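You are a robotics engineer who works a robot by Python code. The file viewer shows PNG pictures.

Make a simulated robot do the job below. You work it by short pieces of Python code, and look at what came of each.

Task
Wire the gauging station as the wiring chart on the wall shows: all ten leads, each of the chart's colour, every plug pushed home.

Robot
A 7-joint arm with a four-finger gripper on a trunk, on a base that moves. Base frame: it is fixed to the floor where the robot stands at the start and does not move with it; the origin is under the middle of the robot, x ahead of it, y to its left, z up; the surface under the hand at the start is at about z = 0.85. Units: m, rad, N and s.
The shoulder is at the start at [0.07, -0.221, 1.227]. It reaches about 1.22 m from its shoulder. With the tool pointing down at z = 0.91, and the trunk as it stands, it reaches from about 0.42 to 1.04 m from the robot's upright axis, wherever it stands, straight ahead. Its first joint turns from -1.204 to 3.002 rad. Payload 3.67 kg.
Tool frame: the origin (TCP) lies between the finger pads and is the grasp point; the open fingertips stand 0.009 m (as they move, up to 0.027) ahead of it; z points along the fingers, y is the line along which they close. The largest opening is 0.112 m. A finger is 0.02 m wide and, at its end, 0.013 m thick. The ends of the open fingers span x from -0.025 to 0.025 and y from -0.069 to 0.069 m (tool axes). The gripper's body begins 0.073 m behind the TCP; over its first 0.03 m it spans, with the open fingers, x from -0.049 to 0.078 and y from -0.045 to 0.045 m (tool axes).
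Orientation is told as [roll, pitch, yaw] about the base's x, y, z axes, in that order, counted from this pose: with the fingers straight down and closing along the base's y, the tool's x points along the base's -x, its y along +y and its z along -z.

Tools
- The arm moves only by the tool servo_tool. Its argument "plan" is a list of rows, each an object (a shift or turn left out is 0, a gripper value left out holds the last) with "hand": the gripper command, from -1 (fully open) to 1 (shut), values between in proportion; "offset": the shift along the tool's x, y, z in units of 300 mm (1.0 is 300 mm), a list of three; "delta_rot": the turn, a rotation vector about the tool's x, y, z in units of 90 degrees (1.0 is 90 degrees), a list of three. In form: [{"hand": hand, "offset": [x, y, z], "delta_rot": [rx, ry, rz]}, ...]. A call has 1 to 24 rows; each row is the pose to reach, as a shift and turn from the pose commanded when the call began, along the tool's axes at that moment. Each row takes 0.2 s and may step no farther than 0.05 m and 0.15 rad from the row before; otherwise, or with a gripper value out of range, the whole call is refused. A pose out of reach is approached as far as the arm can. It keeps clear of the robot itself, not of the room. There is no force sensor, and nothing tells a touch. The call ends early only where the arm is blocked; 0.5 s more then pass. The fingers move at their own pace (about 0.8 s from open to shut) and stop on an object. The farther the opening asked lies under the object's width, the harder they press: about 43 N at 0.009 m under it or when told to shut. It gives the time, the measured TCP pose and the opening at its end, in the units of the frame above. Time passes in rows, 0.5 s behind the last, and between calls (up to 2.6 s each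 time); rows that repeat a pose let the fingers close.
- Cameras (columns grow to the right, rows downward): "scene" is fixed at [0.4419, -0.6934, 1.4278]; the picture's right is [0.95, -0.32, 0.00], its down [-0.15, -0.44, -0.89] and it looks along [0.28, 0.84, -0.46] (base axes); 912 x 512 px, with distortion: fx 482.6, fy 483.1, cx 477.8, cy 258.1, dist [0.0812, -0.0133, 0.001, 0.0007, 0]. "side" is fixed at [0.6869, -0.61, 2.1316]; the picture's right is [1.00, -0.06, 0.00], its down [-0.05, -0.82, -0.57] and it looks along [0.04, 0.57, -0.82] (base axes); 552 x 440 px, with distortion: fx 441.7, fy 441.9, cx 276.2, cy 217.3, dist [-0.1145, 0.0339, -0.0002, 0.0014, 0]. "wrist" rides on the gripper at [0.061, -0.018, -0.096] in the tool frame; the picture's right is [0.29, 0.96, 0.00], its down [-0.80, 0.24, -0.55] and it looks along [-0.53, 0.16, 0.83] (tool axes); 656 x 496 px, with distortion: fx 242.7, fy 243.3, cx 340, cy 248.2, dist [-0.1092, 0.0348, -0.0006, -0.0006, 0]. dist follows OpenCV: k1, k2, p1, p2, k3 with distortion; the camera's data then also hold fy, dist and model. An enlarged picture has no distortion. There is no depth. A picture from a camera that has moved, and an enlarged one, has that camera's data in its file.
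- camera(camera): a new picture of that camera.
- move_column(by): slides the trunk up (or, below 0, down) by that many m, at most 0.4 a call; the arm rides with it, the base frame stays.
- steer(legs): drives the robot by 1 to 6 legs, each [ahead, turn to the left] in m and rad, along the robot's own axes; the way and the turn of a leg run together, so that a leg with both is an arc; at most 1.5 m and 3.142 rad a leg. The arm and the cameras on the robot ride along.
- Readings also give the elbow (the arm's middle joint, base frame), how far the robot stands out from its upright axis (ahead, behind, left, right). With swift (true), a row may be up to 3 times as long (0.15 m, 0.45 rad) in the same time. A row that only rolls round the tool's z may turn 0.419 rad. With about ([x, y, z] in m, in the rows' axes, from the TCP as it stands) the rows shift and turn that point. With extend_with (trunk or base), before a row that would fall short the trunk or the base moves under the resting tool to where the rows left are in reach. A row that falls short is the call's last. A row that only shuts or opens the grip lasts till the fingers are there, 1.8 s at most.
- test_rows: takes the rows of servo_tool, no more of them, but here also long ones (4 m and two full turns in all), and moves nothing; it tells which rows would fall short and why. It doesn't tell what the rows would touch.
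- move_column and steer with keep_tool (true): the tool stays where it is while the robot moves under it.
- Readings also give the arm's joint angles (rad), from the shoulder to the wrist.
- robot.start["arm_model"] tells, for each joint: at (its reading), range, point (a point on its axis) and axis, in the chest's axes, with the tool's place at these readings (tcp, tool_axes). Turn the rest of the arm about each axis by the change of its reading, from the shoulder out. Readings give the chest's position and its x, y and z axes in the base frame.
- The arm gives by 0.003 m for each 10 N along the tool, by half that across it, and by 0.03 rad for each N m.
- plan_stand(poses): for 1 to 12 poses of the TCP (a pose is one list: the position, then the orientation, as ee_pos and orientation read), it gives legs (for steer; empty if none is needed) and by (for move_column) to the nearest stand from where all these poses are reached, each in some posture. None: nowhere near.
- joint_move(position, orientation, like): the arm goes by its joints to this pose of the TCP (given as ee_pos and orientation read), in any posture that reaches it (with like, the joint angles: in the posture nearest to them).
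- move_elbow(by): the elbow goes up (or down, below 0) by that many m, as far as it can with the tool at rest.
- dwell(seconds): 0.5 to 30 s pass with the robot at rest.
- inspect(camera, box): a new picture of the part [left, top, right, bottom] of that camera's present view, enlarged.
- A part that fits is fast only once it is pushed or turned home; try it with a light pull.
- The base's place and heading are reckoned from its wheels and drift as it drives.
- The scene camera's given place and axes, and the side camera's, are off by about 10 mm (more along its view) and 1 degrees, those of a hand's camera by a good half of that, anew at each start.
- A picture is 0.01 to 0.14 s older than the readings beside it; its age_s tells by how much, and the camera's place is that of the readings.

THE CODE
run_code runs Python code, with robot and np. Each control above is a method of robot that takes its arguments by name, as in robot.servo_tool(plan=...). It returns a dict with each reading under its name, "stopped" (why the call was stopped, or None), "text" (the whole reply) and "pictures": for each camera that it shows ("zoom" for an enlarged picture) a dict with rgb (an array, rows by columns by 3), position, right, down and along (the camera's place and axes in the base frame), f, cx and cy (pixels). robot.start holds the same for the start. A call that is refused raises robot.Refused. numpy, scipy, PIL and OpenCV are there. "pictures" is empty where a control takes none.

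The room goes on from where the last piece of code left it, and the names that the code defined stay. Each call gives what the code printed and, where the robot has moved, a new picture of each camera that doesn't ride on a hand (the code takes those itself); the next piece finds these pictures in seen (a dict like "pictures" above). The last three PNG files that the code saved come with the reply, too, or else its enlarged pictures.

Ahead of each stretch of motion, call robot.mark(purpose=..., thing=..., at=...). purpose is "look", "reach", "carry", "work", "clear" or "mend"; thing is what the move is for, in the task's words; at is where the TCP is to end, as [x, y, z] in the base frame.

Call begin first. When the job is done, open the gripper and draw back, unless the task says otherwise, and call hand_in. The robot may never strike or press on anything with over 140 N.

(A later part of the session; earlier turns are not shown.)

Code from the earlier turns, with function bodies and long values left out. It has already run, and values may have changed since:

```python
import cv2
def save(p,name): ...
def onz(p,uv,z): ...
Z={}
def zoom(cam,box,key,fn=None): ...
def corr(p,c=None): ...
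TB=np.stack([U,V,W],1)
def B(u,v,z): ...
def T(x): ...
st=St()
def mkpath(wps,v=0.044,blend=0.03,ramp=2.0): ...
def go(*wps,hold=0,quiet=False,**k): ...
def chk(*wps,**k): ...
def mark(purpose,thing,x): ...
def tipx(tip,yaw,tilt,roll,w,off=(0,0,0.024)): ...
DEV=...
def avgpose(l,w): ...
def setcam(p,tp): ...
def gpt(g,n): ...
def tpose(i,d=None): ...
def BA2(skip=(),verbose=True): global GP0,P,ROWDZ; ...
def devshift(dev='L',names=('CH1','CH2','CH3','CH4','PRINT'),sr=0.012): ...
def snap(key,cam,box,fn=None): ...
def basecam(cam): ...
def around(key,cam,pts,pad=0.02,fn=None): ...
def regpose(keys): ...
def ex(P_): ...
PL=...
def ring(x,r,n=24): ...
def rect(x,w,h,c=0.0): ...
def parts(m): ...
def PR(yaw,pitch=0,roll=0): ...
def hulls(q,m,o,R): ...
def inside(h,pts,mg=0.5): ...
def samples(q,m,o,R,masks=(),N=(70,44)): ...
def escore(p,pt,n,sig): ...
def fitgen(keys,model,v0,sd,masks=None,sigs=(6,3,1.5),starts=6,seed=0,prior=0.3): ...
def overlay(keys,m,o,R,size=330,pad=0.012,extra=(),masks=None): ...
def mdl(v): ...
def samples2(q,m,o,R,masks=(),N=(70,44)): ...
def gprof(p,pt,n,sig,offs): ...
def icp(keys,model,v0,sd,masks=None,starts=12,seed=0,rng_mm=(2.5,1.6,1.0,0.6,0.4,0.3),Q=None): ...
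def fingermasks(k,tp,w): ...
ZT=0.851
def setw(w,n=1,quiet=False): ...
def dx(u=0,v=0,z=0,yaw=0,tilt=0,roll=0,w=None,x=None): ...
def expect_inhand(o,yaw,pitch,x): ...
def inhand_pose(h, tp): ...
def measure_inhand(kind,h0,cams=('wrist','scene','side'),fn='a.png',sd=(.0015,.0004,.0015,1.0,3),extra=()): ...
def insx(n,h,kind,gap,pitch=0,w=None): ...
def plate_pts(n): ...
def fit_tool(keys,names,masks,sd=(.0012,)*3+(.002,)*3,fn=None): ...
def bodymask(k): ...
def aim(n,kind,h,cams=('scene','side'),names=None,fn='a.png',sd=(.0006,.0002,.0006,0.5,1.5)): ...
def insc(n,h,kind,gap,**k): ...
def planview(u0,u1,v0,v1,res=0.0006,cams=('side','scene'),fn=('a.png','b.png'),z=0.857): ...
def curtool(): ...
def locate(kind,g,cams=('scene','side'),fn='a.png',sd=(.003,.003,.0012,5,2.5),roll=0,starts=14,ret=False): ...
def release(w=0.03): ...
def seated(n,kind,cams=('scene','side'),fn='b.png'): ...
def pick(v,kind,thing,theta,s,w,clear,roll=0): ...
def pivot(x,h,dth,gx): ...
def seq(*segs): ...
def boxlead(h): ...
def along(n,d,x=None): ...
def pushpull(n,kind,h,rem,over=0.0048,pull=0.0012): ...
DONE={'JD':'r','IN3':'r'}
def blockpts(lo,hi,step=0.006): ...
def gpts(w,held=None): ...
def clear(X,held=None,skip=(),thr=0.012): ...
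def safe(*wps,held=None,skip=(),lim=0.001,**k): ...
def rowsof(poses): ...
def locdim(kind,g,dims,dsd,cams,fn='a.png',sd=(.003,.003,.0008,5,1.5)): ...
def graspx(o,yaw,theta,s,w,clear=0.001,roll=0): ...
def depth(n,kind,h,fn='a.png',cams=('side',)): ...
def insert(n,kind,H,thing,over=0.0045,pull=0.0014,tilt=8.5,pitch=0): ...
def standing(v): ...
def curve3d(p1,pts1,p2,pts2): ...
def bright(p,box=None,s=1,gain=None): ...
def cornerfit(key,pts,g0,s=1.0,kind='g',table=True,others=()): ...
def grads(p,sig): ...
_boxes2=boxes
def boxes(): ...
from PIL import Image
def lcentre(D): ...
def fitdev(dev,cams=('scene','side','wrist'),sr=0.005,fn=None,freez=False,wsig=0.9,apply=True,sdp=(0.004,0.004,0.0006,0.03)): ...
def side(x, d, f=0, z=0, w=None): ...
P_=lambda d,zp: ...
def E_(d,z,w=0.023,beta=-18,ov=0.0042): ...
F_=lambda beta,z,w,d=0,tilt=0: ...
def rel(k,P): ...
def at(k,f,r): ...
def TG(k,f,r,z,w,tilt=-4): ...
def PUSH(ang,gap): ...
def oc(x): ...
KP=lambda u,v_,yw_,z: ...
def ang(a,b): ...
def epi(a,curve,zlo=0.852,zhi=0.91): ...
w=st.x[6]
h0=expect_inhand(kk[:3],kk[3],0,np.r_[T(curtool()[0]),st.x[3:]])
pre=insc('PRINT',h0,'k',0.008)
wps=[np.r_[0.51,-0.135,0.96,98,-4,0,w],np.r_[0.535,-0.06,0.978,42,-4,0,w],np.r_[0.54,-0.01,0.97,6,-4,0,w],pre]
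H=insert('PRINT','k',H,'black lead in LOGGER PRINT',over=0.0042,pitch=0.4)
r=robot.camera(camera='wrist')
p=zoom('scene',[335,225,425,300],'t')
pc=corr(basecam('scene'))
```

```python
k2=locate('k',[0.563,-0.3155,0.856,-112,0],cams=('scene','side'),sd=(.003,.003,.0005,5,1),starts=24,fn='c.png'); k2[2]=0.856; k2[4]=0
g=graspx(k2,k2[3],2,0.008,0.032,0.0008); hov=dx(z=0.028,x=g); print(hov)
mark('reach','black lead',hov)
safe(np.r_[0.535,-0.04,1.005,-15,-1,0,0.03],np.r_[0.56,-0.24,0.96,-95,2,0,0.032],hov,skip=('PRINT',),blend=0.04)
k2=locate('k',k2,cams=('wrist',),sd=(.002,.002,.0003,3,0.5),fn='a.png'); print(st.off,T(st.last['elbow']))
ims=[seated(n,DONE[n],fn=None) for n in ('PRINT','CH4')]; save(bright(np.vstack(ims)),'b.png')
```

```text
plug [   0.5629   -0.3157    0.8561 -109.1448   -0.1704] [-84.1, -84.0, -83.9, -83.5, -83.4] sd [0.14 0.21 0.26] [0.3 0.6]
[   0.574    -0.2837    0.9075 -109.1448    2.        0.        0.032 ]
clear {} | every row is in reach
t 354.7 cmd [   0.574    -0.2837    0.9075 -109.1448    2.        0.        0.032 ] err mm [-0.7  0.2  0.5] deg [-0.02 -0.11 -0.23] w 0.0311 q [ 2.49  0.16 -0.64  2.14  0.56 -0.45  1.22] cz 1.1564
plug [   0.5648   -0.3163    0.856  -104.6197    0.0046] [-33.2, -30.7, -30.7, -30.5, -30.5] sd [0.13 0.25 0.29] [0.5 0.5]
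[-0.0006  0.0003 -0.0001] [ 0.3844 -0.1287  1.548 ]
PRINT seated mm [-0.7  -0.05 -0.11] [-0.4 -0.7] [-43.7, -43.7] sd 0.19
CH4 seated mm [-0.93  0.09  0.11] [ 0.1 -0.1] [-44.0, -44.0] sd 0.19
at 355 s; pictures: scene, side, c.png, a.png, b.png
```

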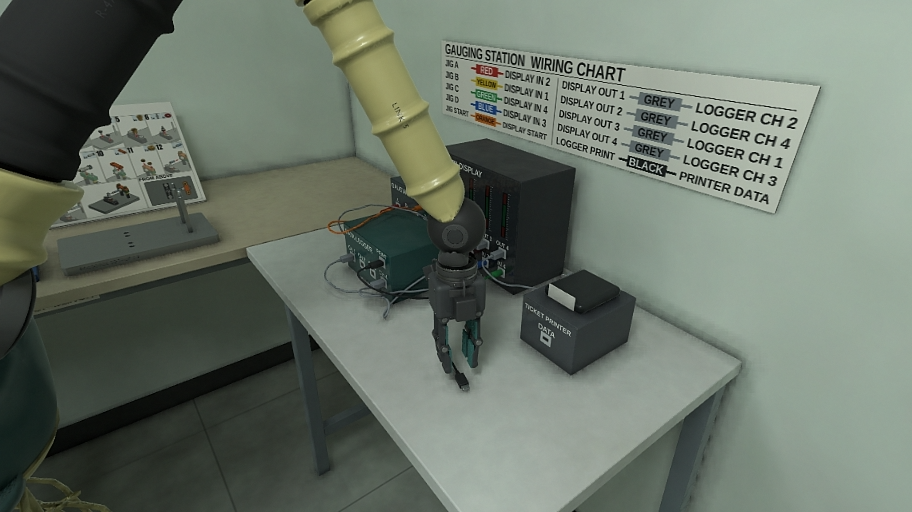

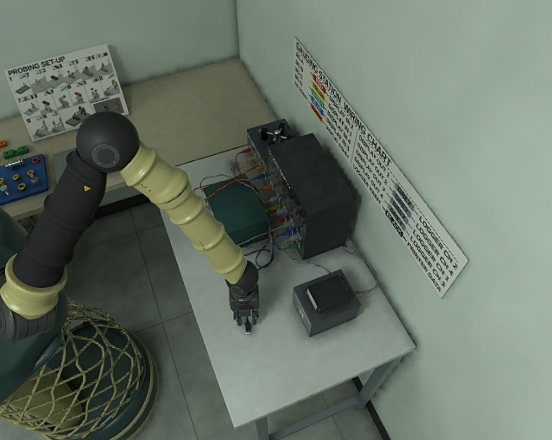

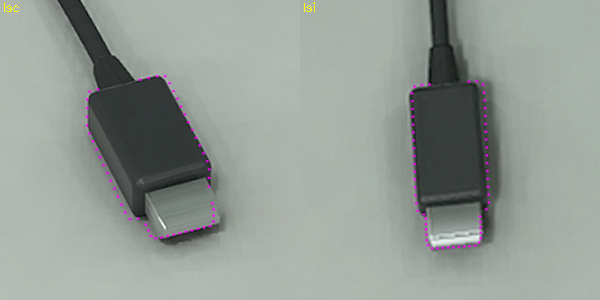

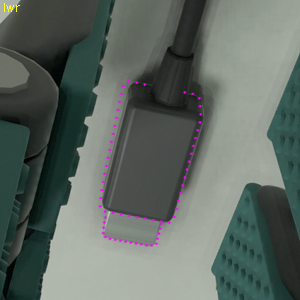

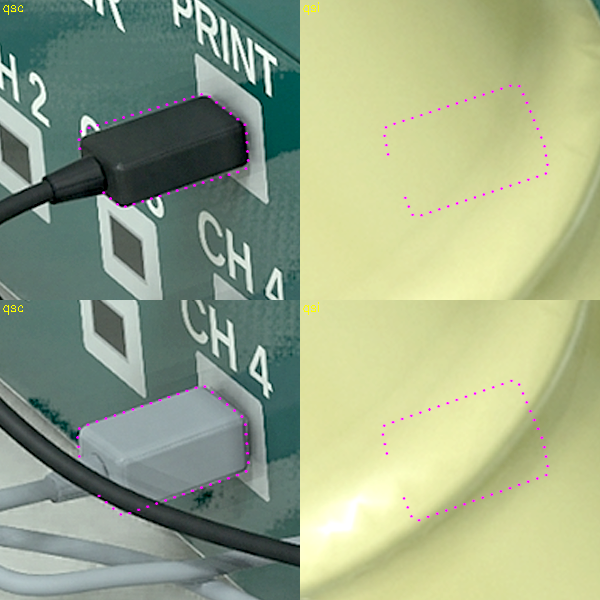

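```python
PL['k']['w']=0.0077
k2=np.array([0.5644,-0.3161,0.856,-107,0])
h0=pick(k2,'k','black lead',2,0.008,0.032,0.0008); print(h0); w=st.x[6]
st.off=np.array([-0.0012,0.0,0.0003]); st.doff=np.zeros(3); pre=insc('DATA',h0,'k',0.008); print(pre)
wps=[dx(z=0.025,u=0.006,yaw=6),np.r_[0.635,-0.295,0.92,-60,2,0,w],np.r_[0.665,-0.315,0.92,-28,2,0,w]]
mark('carry','black lead to PRINTER DATA',pre); safe(*wps,held=('k',h0),v=0.03)
p=zoom('scene',[340,225,590,400],'t'); save(bright(p['rgb']),'b.png')
r=robot.camera(camera='wrist'); Image.fromarray(bright(r['pictures']['wrist']['rgb'])).resize((1312,992),Image.LANCZOS).save('c.png')
p=zoom('side',[180,205,340,340],'t'); save(cv2.resize(bright(p['rgb']),None,fx=2,fy=2,interpolation=cv2.INTER_CUBIC),'a.png')
```

```text
t 355.6 cmd [   0.5749   -0.284     0.8795 -107.        2.        0.        0.032 ] err mm [-2.8  1.5  0.2] deg [ 0.19 -0.05 -0.06] w 0.0311 q [ 2.46  0.2  -0.61  2.14  0.56 -0.39  1.18] cz 1.1564
closed on 0.0165
[-0.033   0.      0.0246  0.      2.    ]
[ 0.6766 -0.3401  0.9152 -0.4     2.      0.      0.0044]
clear {} | every row is in reach
t 359.4 cmd [  0.665   -0.315    0.92   -28.       2.       0.       0.0044] err mm [-1.   0.1  0.1] deg [ 0.21 -0.05  0.17] w 0.016 q [ 2.59  0.42 -0.52  1.94 -0.1  -0.5   0.36] cz 1.1565
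at 359 s; pictures: scene, side, b.png, c.png, a.png
```

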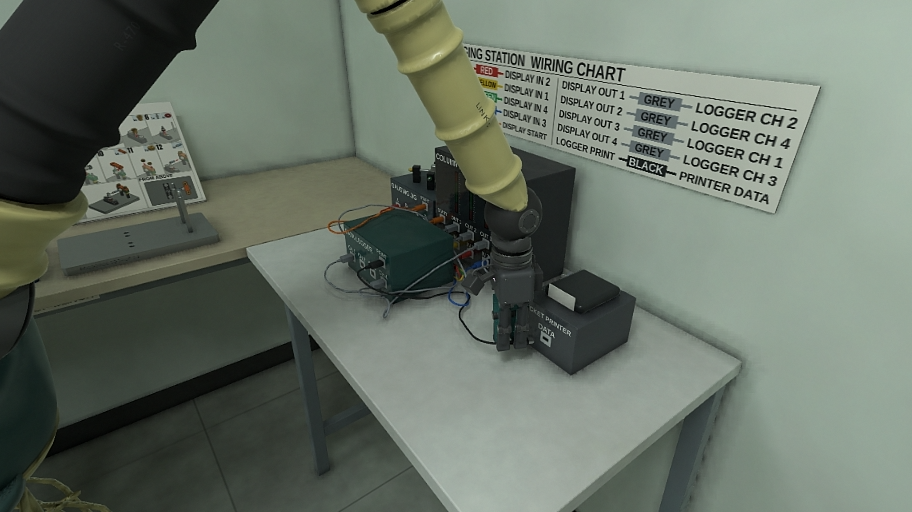

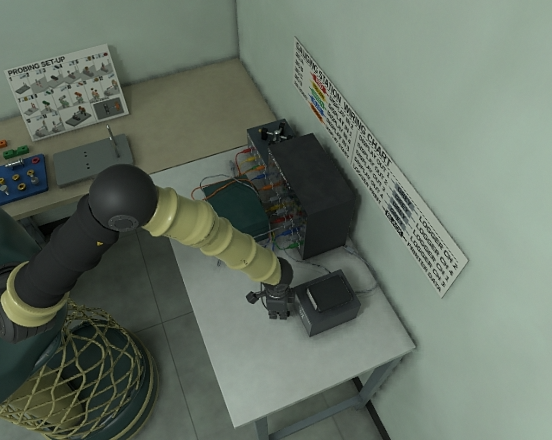

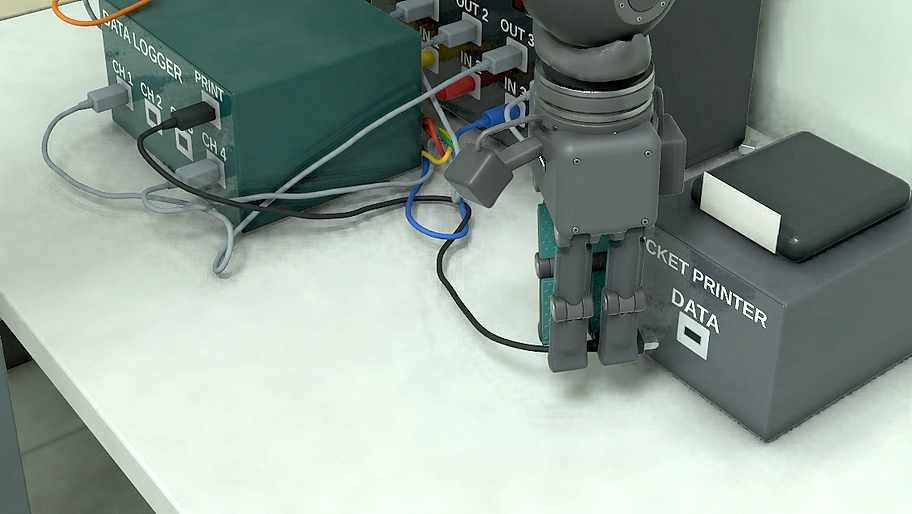

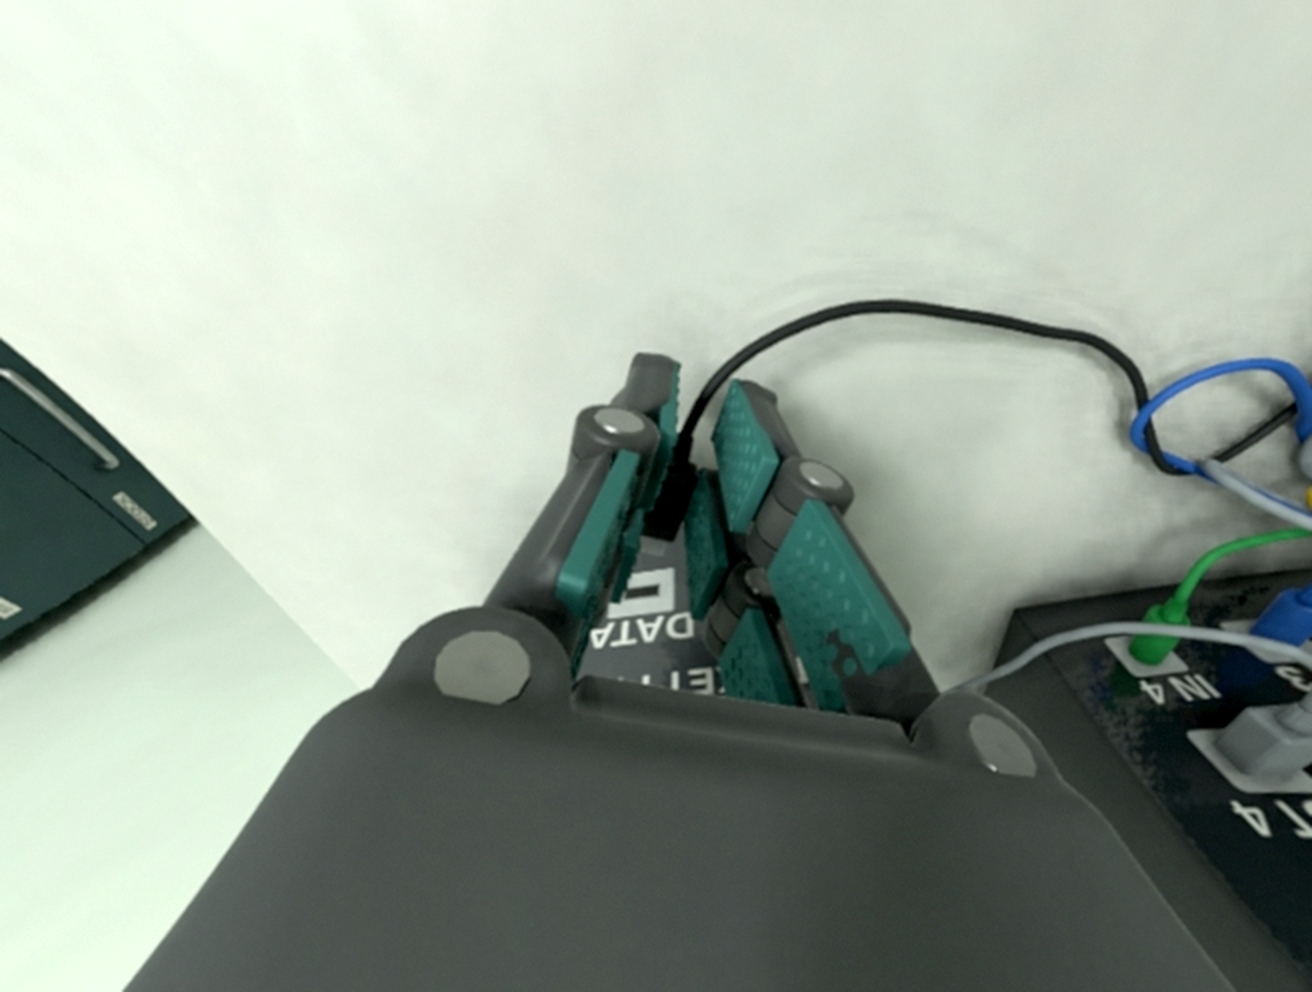

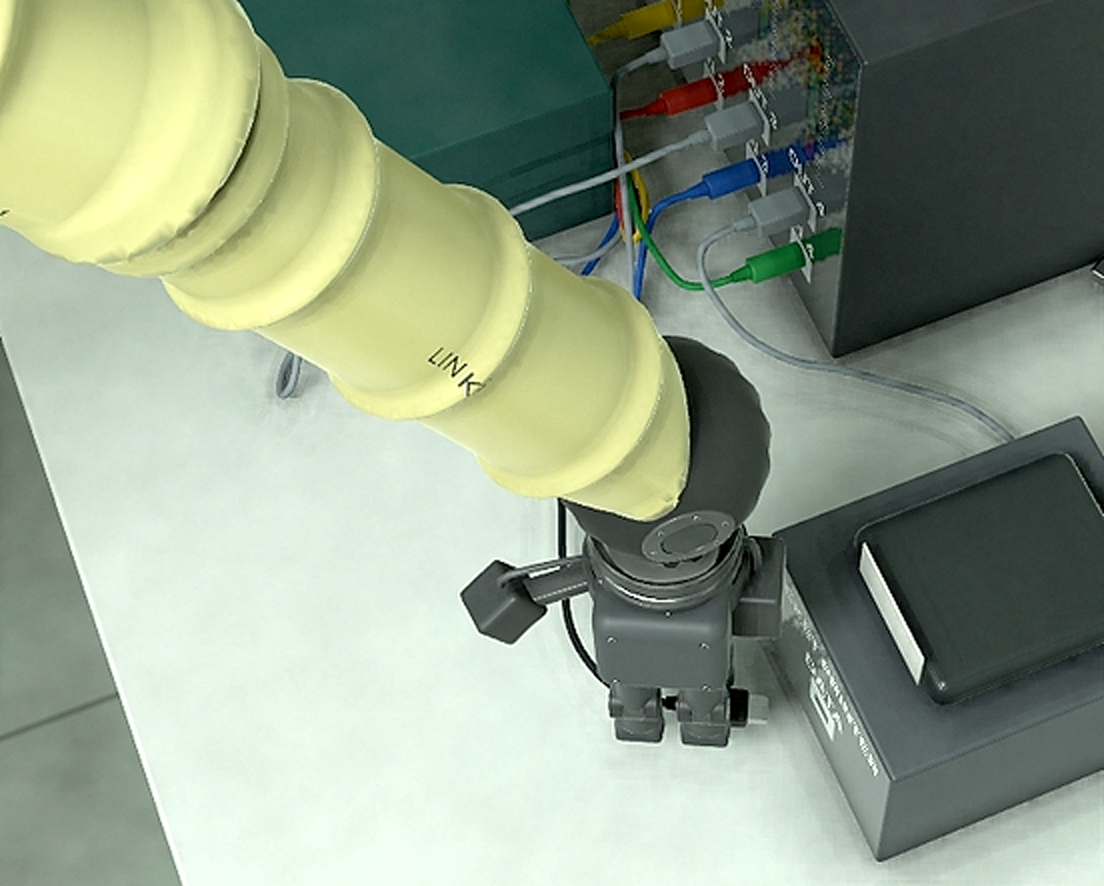

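```python
safe(dx(u=-0.003,v=0.004,z=0.001,yaw=-5,x=pre),pre,held=('k',h0),v=0.025)
r=robot.camera(camera='wrist'); Image.fromarray(bright(r['pictures']['wrist']['rgb'])).resize((1312,992),Image.LANCZOS).save('c.png')
H=aim('DATA','k',h0,sd=(.0015,.0003,.0015,0.7,2)); print(st.off,st.doff)
x=insc('DATA',H,'k',-0.0093); xs=st.x.copy(); print(clear([x],('k',H),thr=0.03))
```

```text
clear {'plug/P': (5.2, 5)} | every row is in reach
t 360.9 cmd [ 0.6766 -0.3401  0.9152 -0.4     2.      0.      0.0044] err mm [-1.  -1.1 -0.3] deg [-0.35 -0.05  0.11] w 0.016 q [ 2.64  0.55 -0.5   1.89 -0.32 -0.53  0.02] cz 1.1565
tool fit: true-cmd mm [-1.4  0.6 -0.5] deg [-0.19 -0.03  0.1 ] inliers 14 / 14
in hand [-33.1  -0.   24.9] [0.  1.8] was [-33.    0.   24.6] [0. 2.] [-16.3, -16.3, -16.2] | tip-socket mm (in,left,up) [-8.1  0.5 -1.1] axis deg (left,up) [-0.2  0.2]
[-0.0014  0.0006 -0.0005] [-0.1924 -0.0347  0.1028]
{'body/P': (27.4, 0), 'box/Ptop': (13.6, 0), 'fing/P': (4.6, 0), 'plug/P': (-12.3, 0)}
at 362 s; pictures: scene, side, c.png, a.png
```

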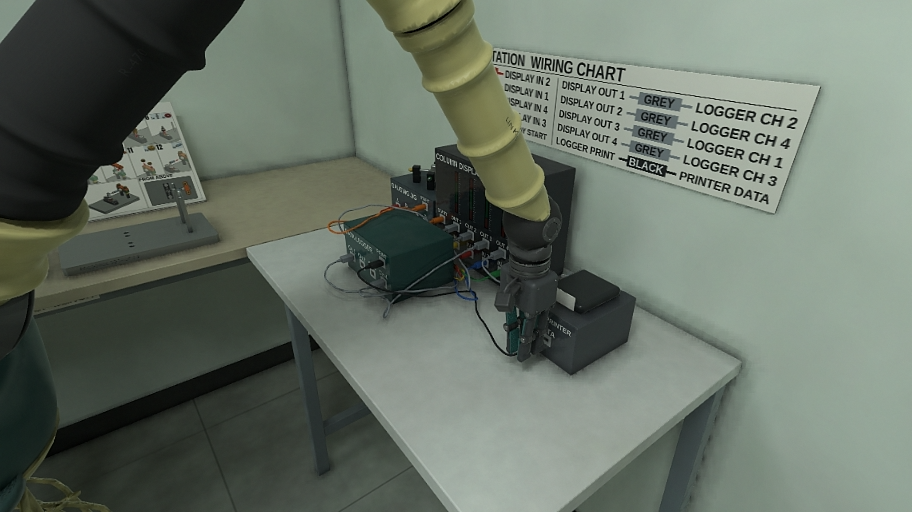

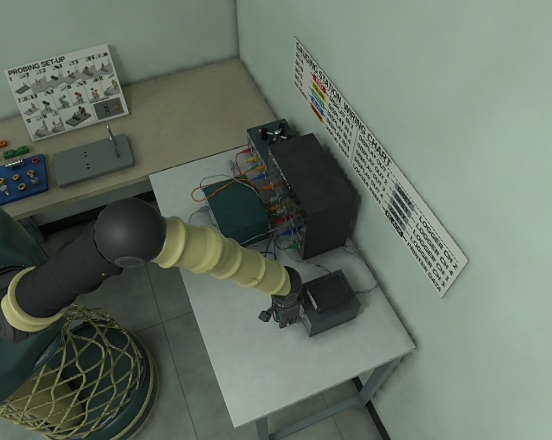

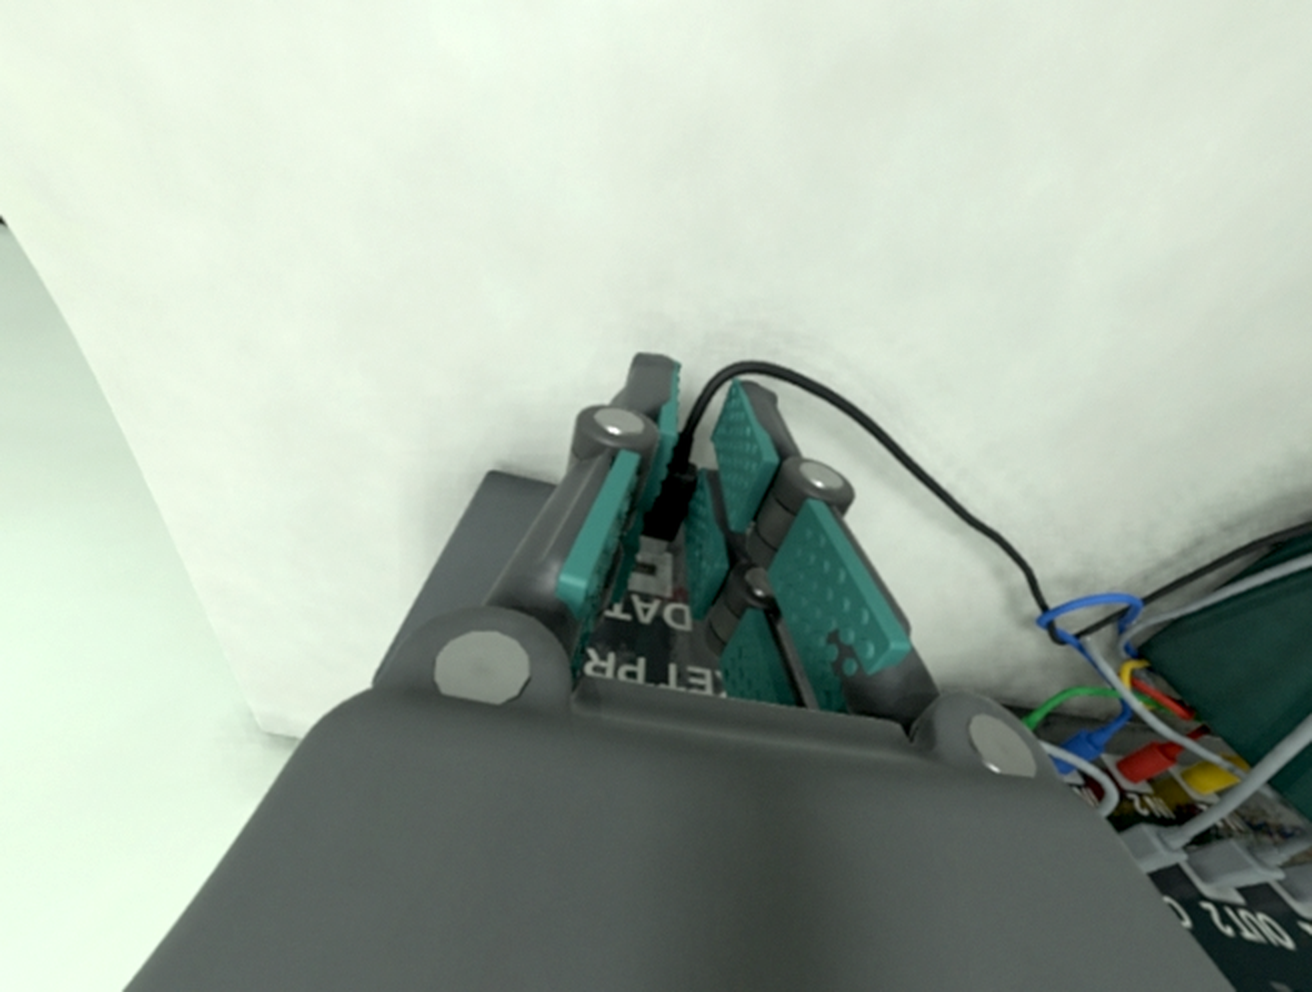

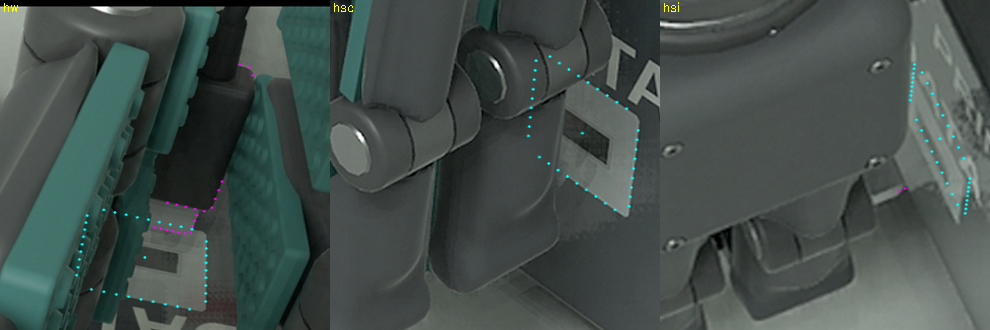

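```python
print(insc('DATA',H,'k',0.003,pitch=0.4))
H=insert('DATA','k',H,'black lead in PRINTER DATA',over=0.0042,pitch=0.4)
r=robot.camera(camera='wrist'); Image.fromarray(bright(r['pictures']['wrist']['rgb'])).resize((1312,992),Image.LANCZOS).save('c.png')
p=snap('t','wrist',[270,215,400,350]); save(bright(p['rgb']),'b.png')
p=zoom('scene',[505,280,645,380],'t'); save(bright(p['rgb']),'a.png')
```

```text
[ 0.6816 -0.3408  0.9161 -0.2229  2.1996 -0.1028  0.0044]
t 362.9 cmd [ 0.6981 -0.3409  0.9161 -0.2229  2.1996 -0.1028  0.0044] err mm [-5.9 -0.3  0.3] deg [-0.25 -0.54 -0.01] w 0.016 q [ 2.61  0.55 -0.48  1.84 -0.31 -0.57  0.01] cz 1.157
tool fit: true-cmd mm [-6.6 -0.2  0.5] deg [-0.19 -0.64 -0.03] inliers 6 / 6
body front - socket mm (in,left,up) [-1.25 -0.89  0.58]
push deflection mm 5.2
tool fit: true-cmd mm [ 0.2 -0.6 -0.2] deg [-0.22 -0.03 -0.11] inliers 5 / 5
body front - socket mm (in,left,up) [-0.76 -1.29  0.31]
DATA holds
at 364 s; pictures: scene, side, c.png, b.png, a.png
```

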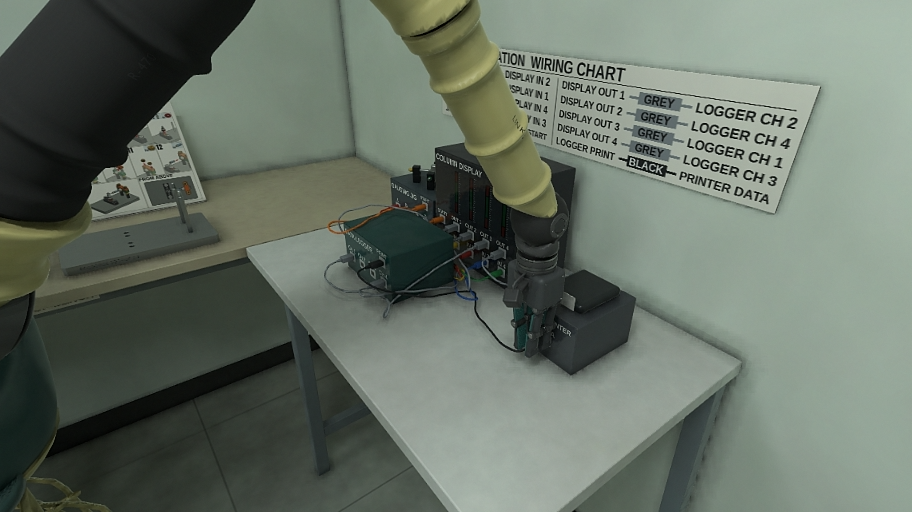

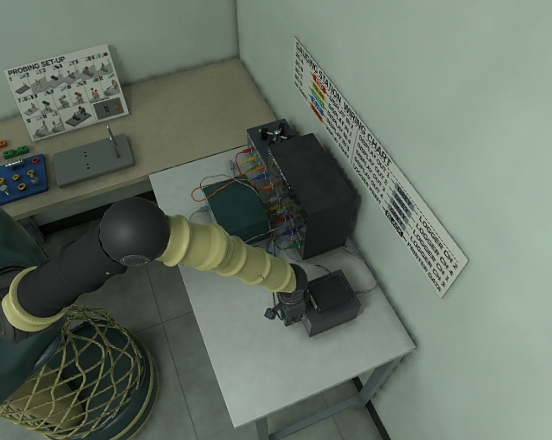

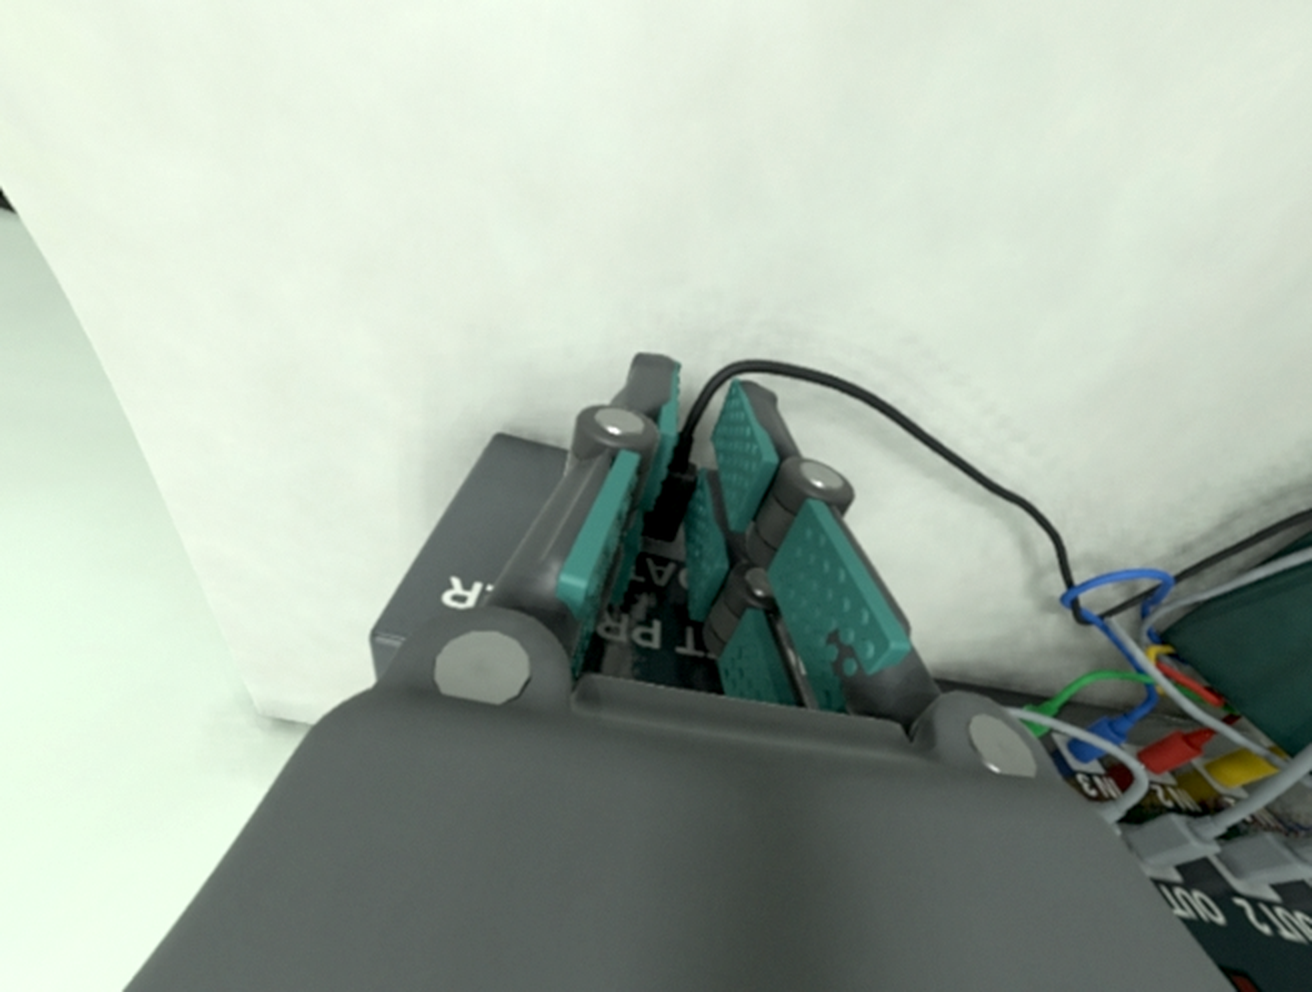

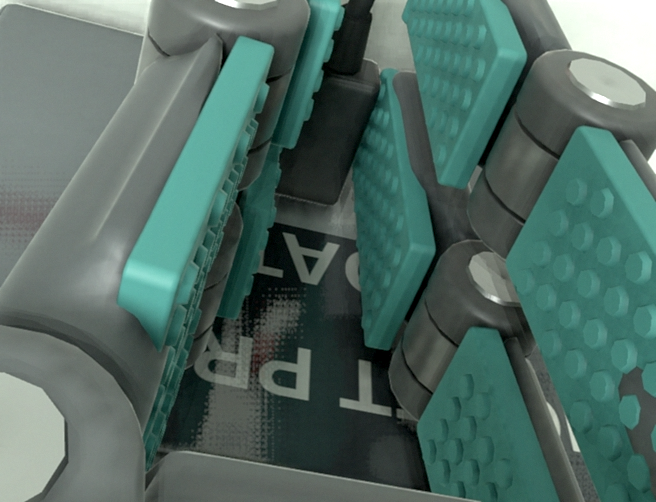

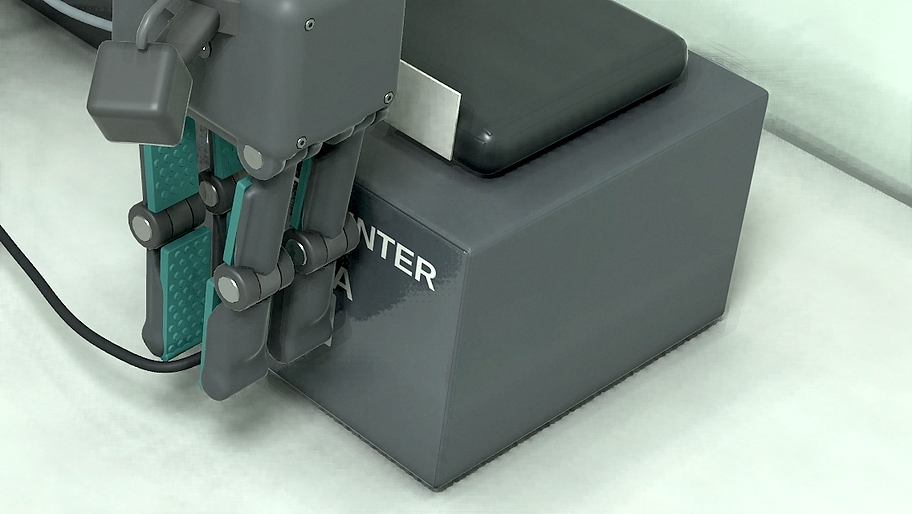

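```python
mark('clear','black lead',dx(z=0.045)); release(0.028); go(dx(z=0.045,u=-0.006),v=0.025,ramp=1.2)
DEV['P']['o']=B(0.7260,-0.3410,0.8926)
p=zoom('scene',[470,290,580,375],'t'); save(bright(p['rgb']),'b.png')
p=zoom('side',[300,215,400,315],'o2'); save(cv2.resize(bright(p['rgb']),None,fx=2,fy=2,interpolation=cv2.INTER_CUBIC),'a.png')
p=zoom('scene',[545,245,665,335],'o1'); save(bright(p['rgb']),'c.png')
```

```text
t 365.6 cmd [ 0.6855 -0.3409  0.9611 -0.2229  2.1996 -0.1028  0.028 ] err mm [-3.1 -0.9 -0.6] deg [-0.26  0.04 -0.18] w 0.0279 q [ 2.7   0.51 -0.51  1.87 -0.3  -0.61  0.  ] cz 1.1554
at 366 s; pictures: scene, side, b.png, a.png, c.png
```

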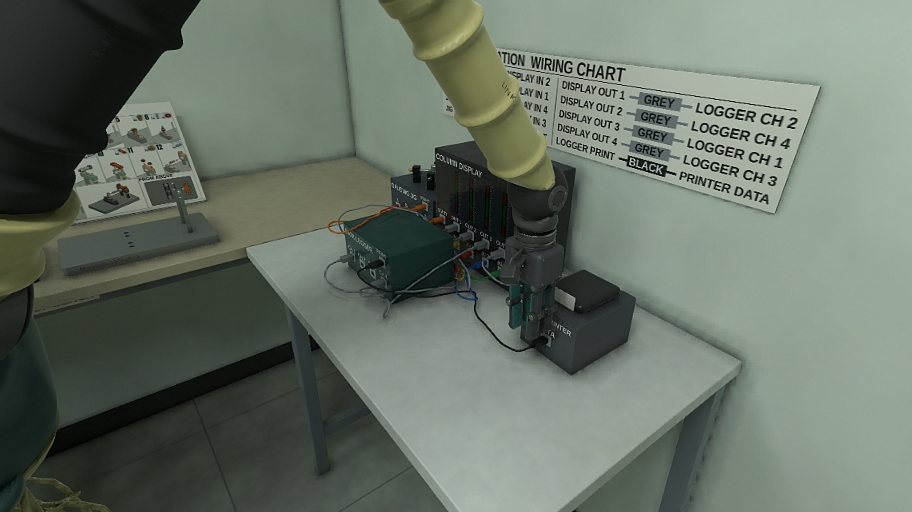

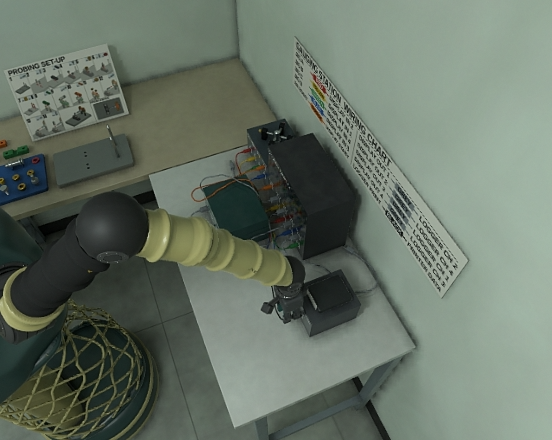

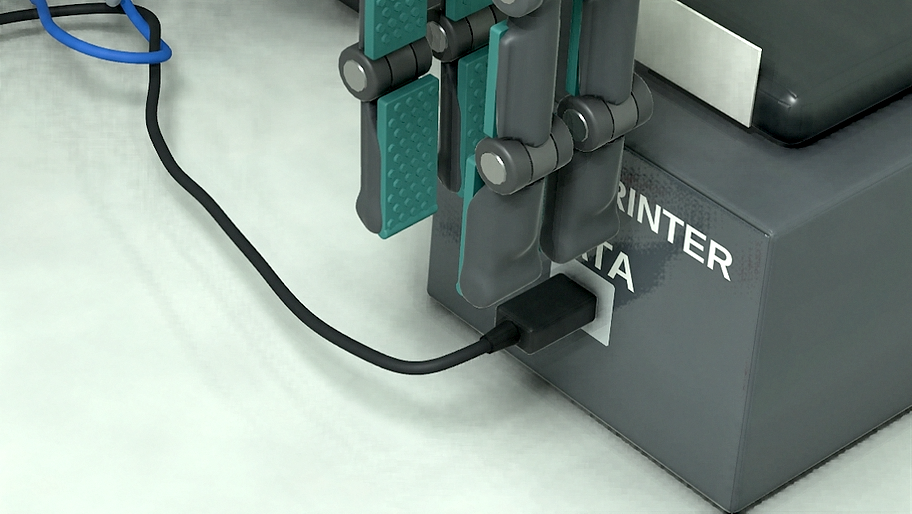

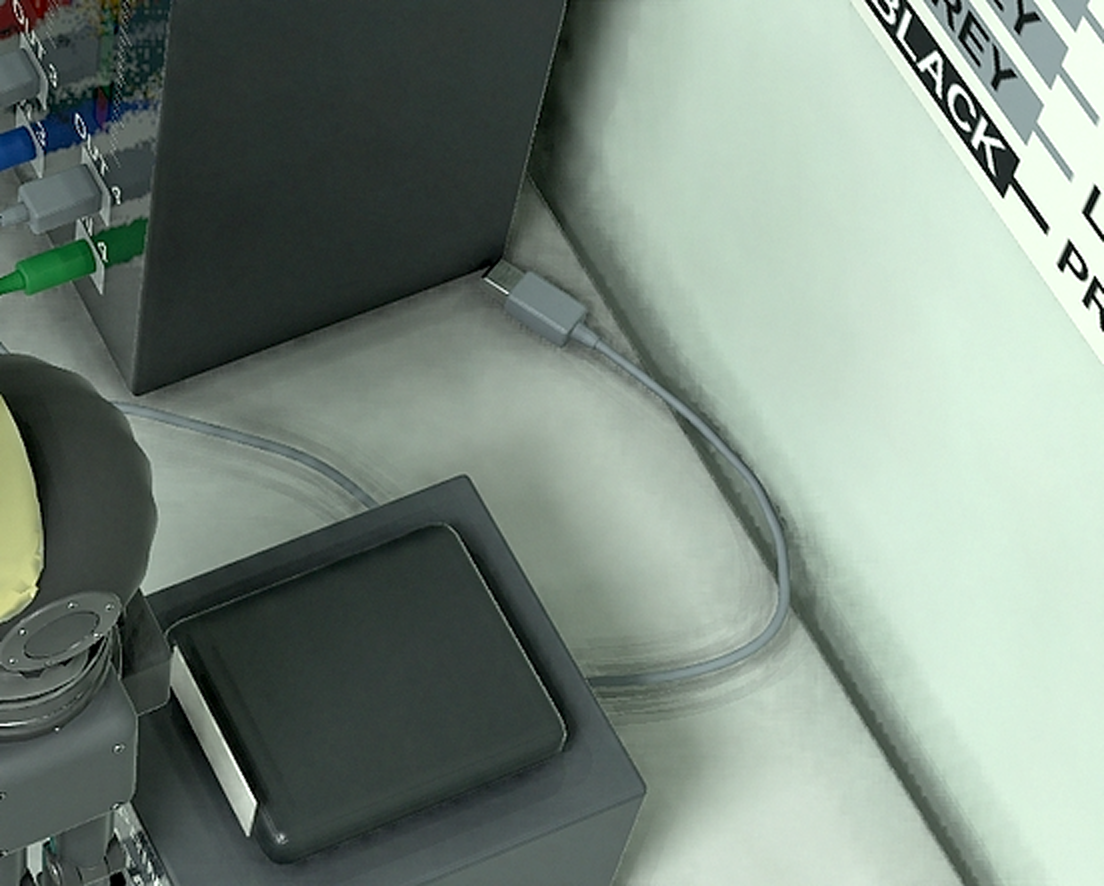

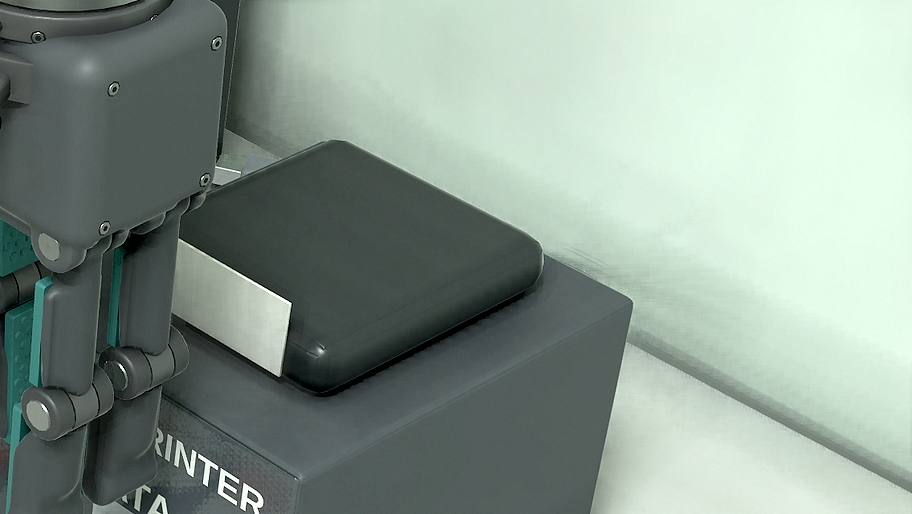

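```python
off_save=st.off.copy(); q2=corr(Z['o2'])
print(T(onz(q2,np.array([517,290])/2,0.858)),T(onz(q2,np.array([572,325])/2,0.858)))
f_=T(onz(q2,np.array([517,290])/2,0.858)); r_=T(onz(q2,np.array([572,325])/2,0.858))
v4=locate('g',[f_[0],f_[1],0.8571,ang(r_,f_),0],cams=('side',),sd=(.003,.003,.0003,5,0.5),starts=24,fn='c.png'); st.off=off_save
for uv in [(600,345),(680,405),(745,470),(780,540),(783,600),(755,648),(700,672),(640,680),(590,682),(370,500),(310,460),(220,430),(125,407)]:
    print(uv,np.round(T(onz(q2,np.array(uv)/2,0.854)),3),np.round(T(onz(q2,np.array(uv)/2,0.868)),3))
print('display corners',T(onz(q2,np.array([134,396])/2,ZT)),T(onz(q2,np.array([505,263])/2,ZT)),'table edge',T(onz(q2,np.array([527,178])/2,ZT)),T(onz(q2,np.array([790,605])/2,ZT)),T(onz(q2,np.array([965,884])/2,ZT)))
print('lid',[np.round(T(onz(q2,np.array(uv)/2,0.975)),3) for uv in ((450,522),(567,735),(172,625))])
```

```text
[ 0.9756 -0.1742  0.858 ] [ 0.9874 -0.1964  0.858 ]
plug [  0.9756  -0.1737   0.8571 116.8046  -0.1239] [-48.3, -48.3, -48.3, -48.3, -48.3] sd [0.18 0.2  0.3 ] [0.4 0.4]
(600, 345) [ 0.995 -0.207  0.854] [ 0.989 -0.213  0.868]
(680, 405) [ 1.01  -0.242  0.854] [ 1.003 -0.248  0.868]
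(745, 470) [ 1.018 -0.276  0.854] [ 1.012 -0.282  0.868]
(780, 540) [ 1.015 -0.307  0.854] [ 1.009 -0.312  0.868]
(783, 600) [ 1.003 -0.328  0.854] [ 0.997 -0.334  0.868]
(755, 648) [ 0.984 -0.341  0.854] [ 0.978 -0.346  0.868]
(700, 672) [ 0.96  -0.342  0.854] [ 0.955 -0.347  0.868]
(640, 680) [ 0.939 -0.336  0.854] [ 0.933 -0.341  0.868]
(590, 682) [ 0.922 -0.329  0.854] [ 0.916 -0.335  0.868]
(370, 500) [ 0.882 -0.232  0.854] [ 0.878 -0.238  0.868]
(310, 460) [ 0.87  -0.208  0.854] [ 0.865 -0.214  0.868]
(220, 430) [ 0.844 -0.183  0.854] [ 0.84  -0.189  0.868]
(125, 407) [ 0.815 -0.16   0.854] [ 0.811 -0.167  0.868]
display corners [ 0.8214 -0.1551  0.851 ] [ 0.9801 -0.1581  0.851 ] table edge [ 1.0071 -0.1266  0.851 ] [ 1.0056 -0.3301  0.851 ] [ 1.0058 -0.4486  0.851 ]
lid [array([ 0.862, -0.303,  0.975]), array([ 0.86 , -0.387,  0.975]), array([ 0.759, -0.301,  0.975])]
at 366 s; pictures: c.png
```

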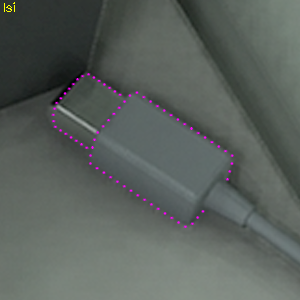

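```python
def boxes():
    o=_boxes2(); o['P']=(B(0.8055,-0.3415,0.902),TB,np.array([0.0805,0.0655,0.052])); o['Ptop']=(B(0.811,-0.344,0.971),TB,np.array([0.058,0.05,0.019])); o['wall']=(B(1.114,0,1.5),TB,np.array([0.1,2,1.5])); return o
def CG(u,v_,z,yw_,tilt=2,w=0.045): return tipx([u,v_,z],yw_,tilt,0,w,off=(-0.015,0,0.0259))
for yw_ in (20,26,32):
  for u_ in (0.963,0.968,0.973):
    g=CG(u_,-0.343,ZT+0.003,yw_); xs=st.x.copy(); st.x=dx(z=0.1,x=g); print(yw_,u_,clear([g],thr=0.025)); st.x=xs
g=CG(0.968,-0.343,ZT+0.003,27); hov=dx(z=0.05,x=g)
wps=[dx(z=0.07,u=-0.002,w=0.035),np.r_[0.76,-0.345,1.05,10,2,0,0.045],np.r_[0.94,-0.35,1.045,25,2,0,0.045],hov]
print(clear(mkpath(wps),skip=('DATA',),thr=0.025),chk(*wps,g)[:300])
```

```text
20 0.963 {'body/wall': (24.6, 0), 'box/wall': (16.5, 0), 'wrist/wall': (21.4, 0), 'fing/P': (21.0, 0), 'cam/Ptop': (-4.0, 0), 'body/P': (15.8, 0), 'cam/P': (12.4, 0)}
20 0.968 {'body/wall': (19.6, 0), 'box/wall': (11.5, 0), 'wrist/wall': (16.4, 0), 'fing/wall': (21.5, 0), 'cam/Ptop': (0.8, 0), 'body/P': (20.8, 0), 'cam/P': (12.4, 0)}
20 0.973 {'body/wall': (14.6, 0), 'box/wall': (6.5, 0), 'wrist/wall': (11.4, 0), 'fing/wall': (16.5, 0), 'cam/Ptop': (5.8, 0), 'cam/P': (12.4, 0)}
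26 0.963 {'body/wall': (20.9, 0), 'box/wall': (16.0, 0), 'wrist/wall': (20.4, 0), 'fing/P': (18.6, 0), 'fing/wall': (22.7, 0), 'cam/Ptop': (-0.1, 0), 'body/P': (13.7, 0), 'cam/P': (12.4, 0)}
26 0.968 {'body/wall': (15.9, 0), 'box/wall': (11.0, 0), 'wrist/wall': (15.4, 0), 'fing/P': (23.6, 0), 'fing/wall': (17.7, 0), 'cam/Ptop': (4.9, 0), 'body/P': (18.7, 0), 'cam/P': (12.4, 0)}
26 0.973 {'body/wall': (10.9, 0), 'box/wall': (6.0, 0), 'wrist/wall': (10.4, 0), 'fing/wall': (12.7, 0), 'cam/Ptop': (9.9, 0), 'body/P': (23.7, 0), 'cam/P': (12.4, 0)}
32 0.963 {'body/wall': (17.6, 0), 'box/wall': (15.9, 0), 'wrist/wall': (19.1, 0), 'fing/P': (16.8, 0), 'fing/wall': (19.3, 0), 'cam/Ptop': (5.5, 0), 'body/P': (12.2, 0), 'cam/P': (12.4, 0)}
32 0.968 {'body/wall': (12.6, 0), 'box/wall': (10.9, 0), 'wrist/wall': (14.1, 0), 'fing/P': (21.8, 0), 'fing/wall': (14.3, 0), 'cam/Ptop': (10.2, 0), 'body/P': (17.2, 0), 'cam/P': (12.4, 0)}
32 0.973 {'body/wall': (7.6, 0), 'box/wall': (5.9, 0), 'wrist/wall': (9.1, 0), 'fing/wall': (9.3, 0), 'cam/Ptop': (15.1, 0), 'body/P': (22.2, 0), 'cam/P': (12.4, 0)}
{'fing/P': (13.5, 0), 'fing/Ptop': (24.3, 3), 'box/wall': (11.0, 11), 'body/wall': (15.4, 11), 'wrist/wall': (15.2, 11), 'fing/wall': (17.1, 11)} every row is in reach
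at 366 s; pictures: scene, side
```

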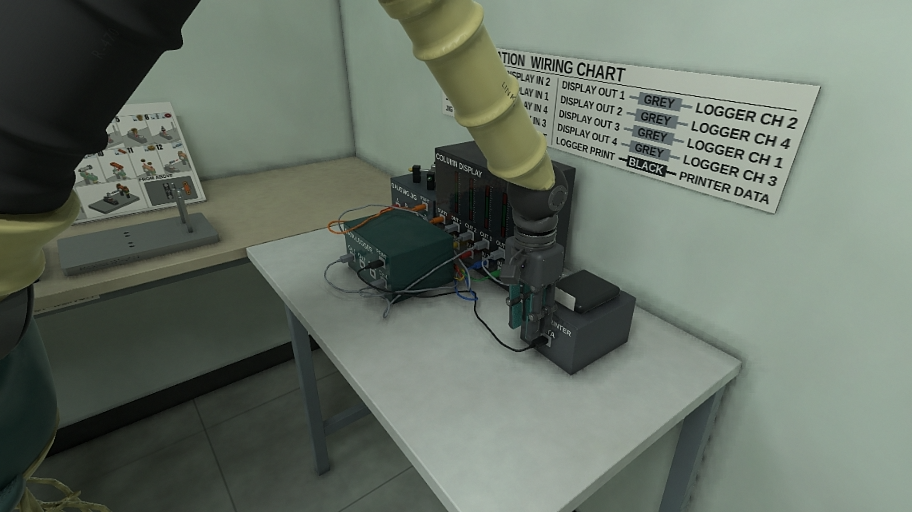

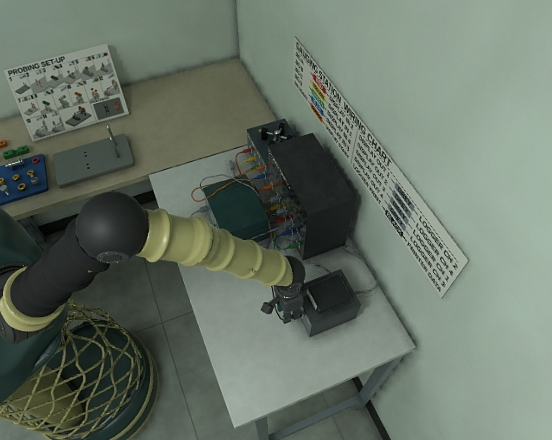

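```python
g=CG(0.967,-0.343,ZT+0.003,32); hov=dx(z=0.05,u=-0.003,x=g)
wps=[dx(z=0.07,u=-0.002,w=0.035),np.r_[0.76,-0.345,1.05,10,2,0,0.045],np.r_[0.935,-0.35,1.045,30,2,0,0.045],hov]
mark('reach','grey lead',hov); safe(*wps,skip=('DATA',),blend=0.04); print(T(st.last['elbow']))
p=snap('cw','wrist',[130,60,560,385]); Image.fromarray(bright(p['rgb'])).resize((1312,1004),Image.LANCZOS).save('c.png')
p=zoom('side',[300,215,410,325],'t'); save(cv2.resize(bright(p['rgb']),None,fx=2,fy=2,interpolation=cv2.INTER_CUBIC),'a.png')
im=seated('DATA','k',fn='b.png'); st.off=T(curtool()[0]-st.p); print(st.off)
```

```text
clear {} | every row is in reach
t 368.5 cmd [ 0.9505 -0.3514  0.9294 32.      2.      0.      0.045 ] err mm [-1.8  0.2  0. ] deg [-0.21 -0.11 -0.06] w 0.0448 q [ 2.16  0.69 -0.07  0.98 -0.33 -1.05 -0.59] cz 1.154
[ 0.5037 -0.3281  1.3468]
DATA seated mm [-1.5  -0.24  0.06] [-0.5 -0.8] [-70.4, -70.2] sd 0.15
[-0.0009  0.0001 -0.    ]
at 368 s; pictures: scene, side, c.png, a.png, b.png
```

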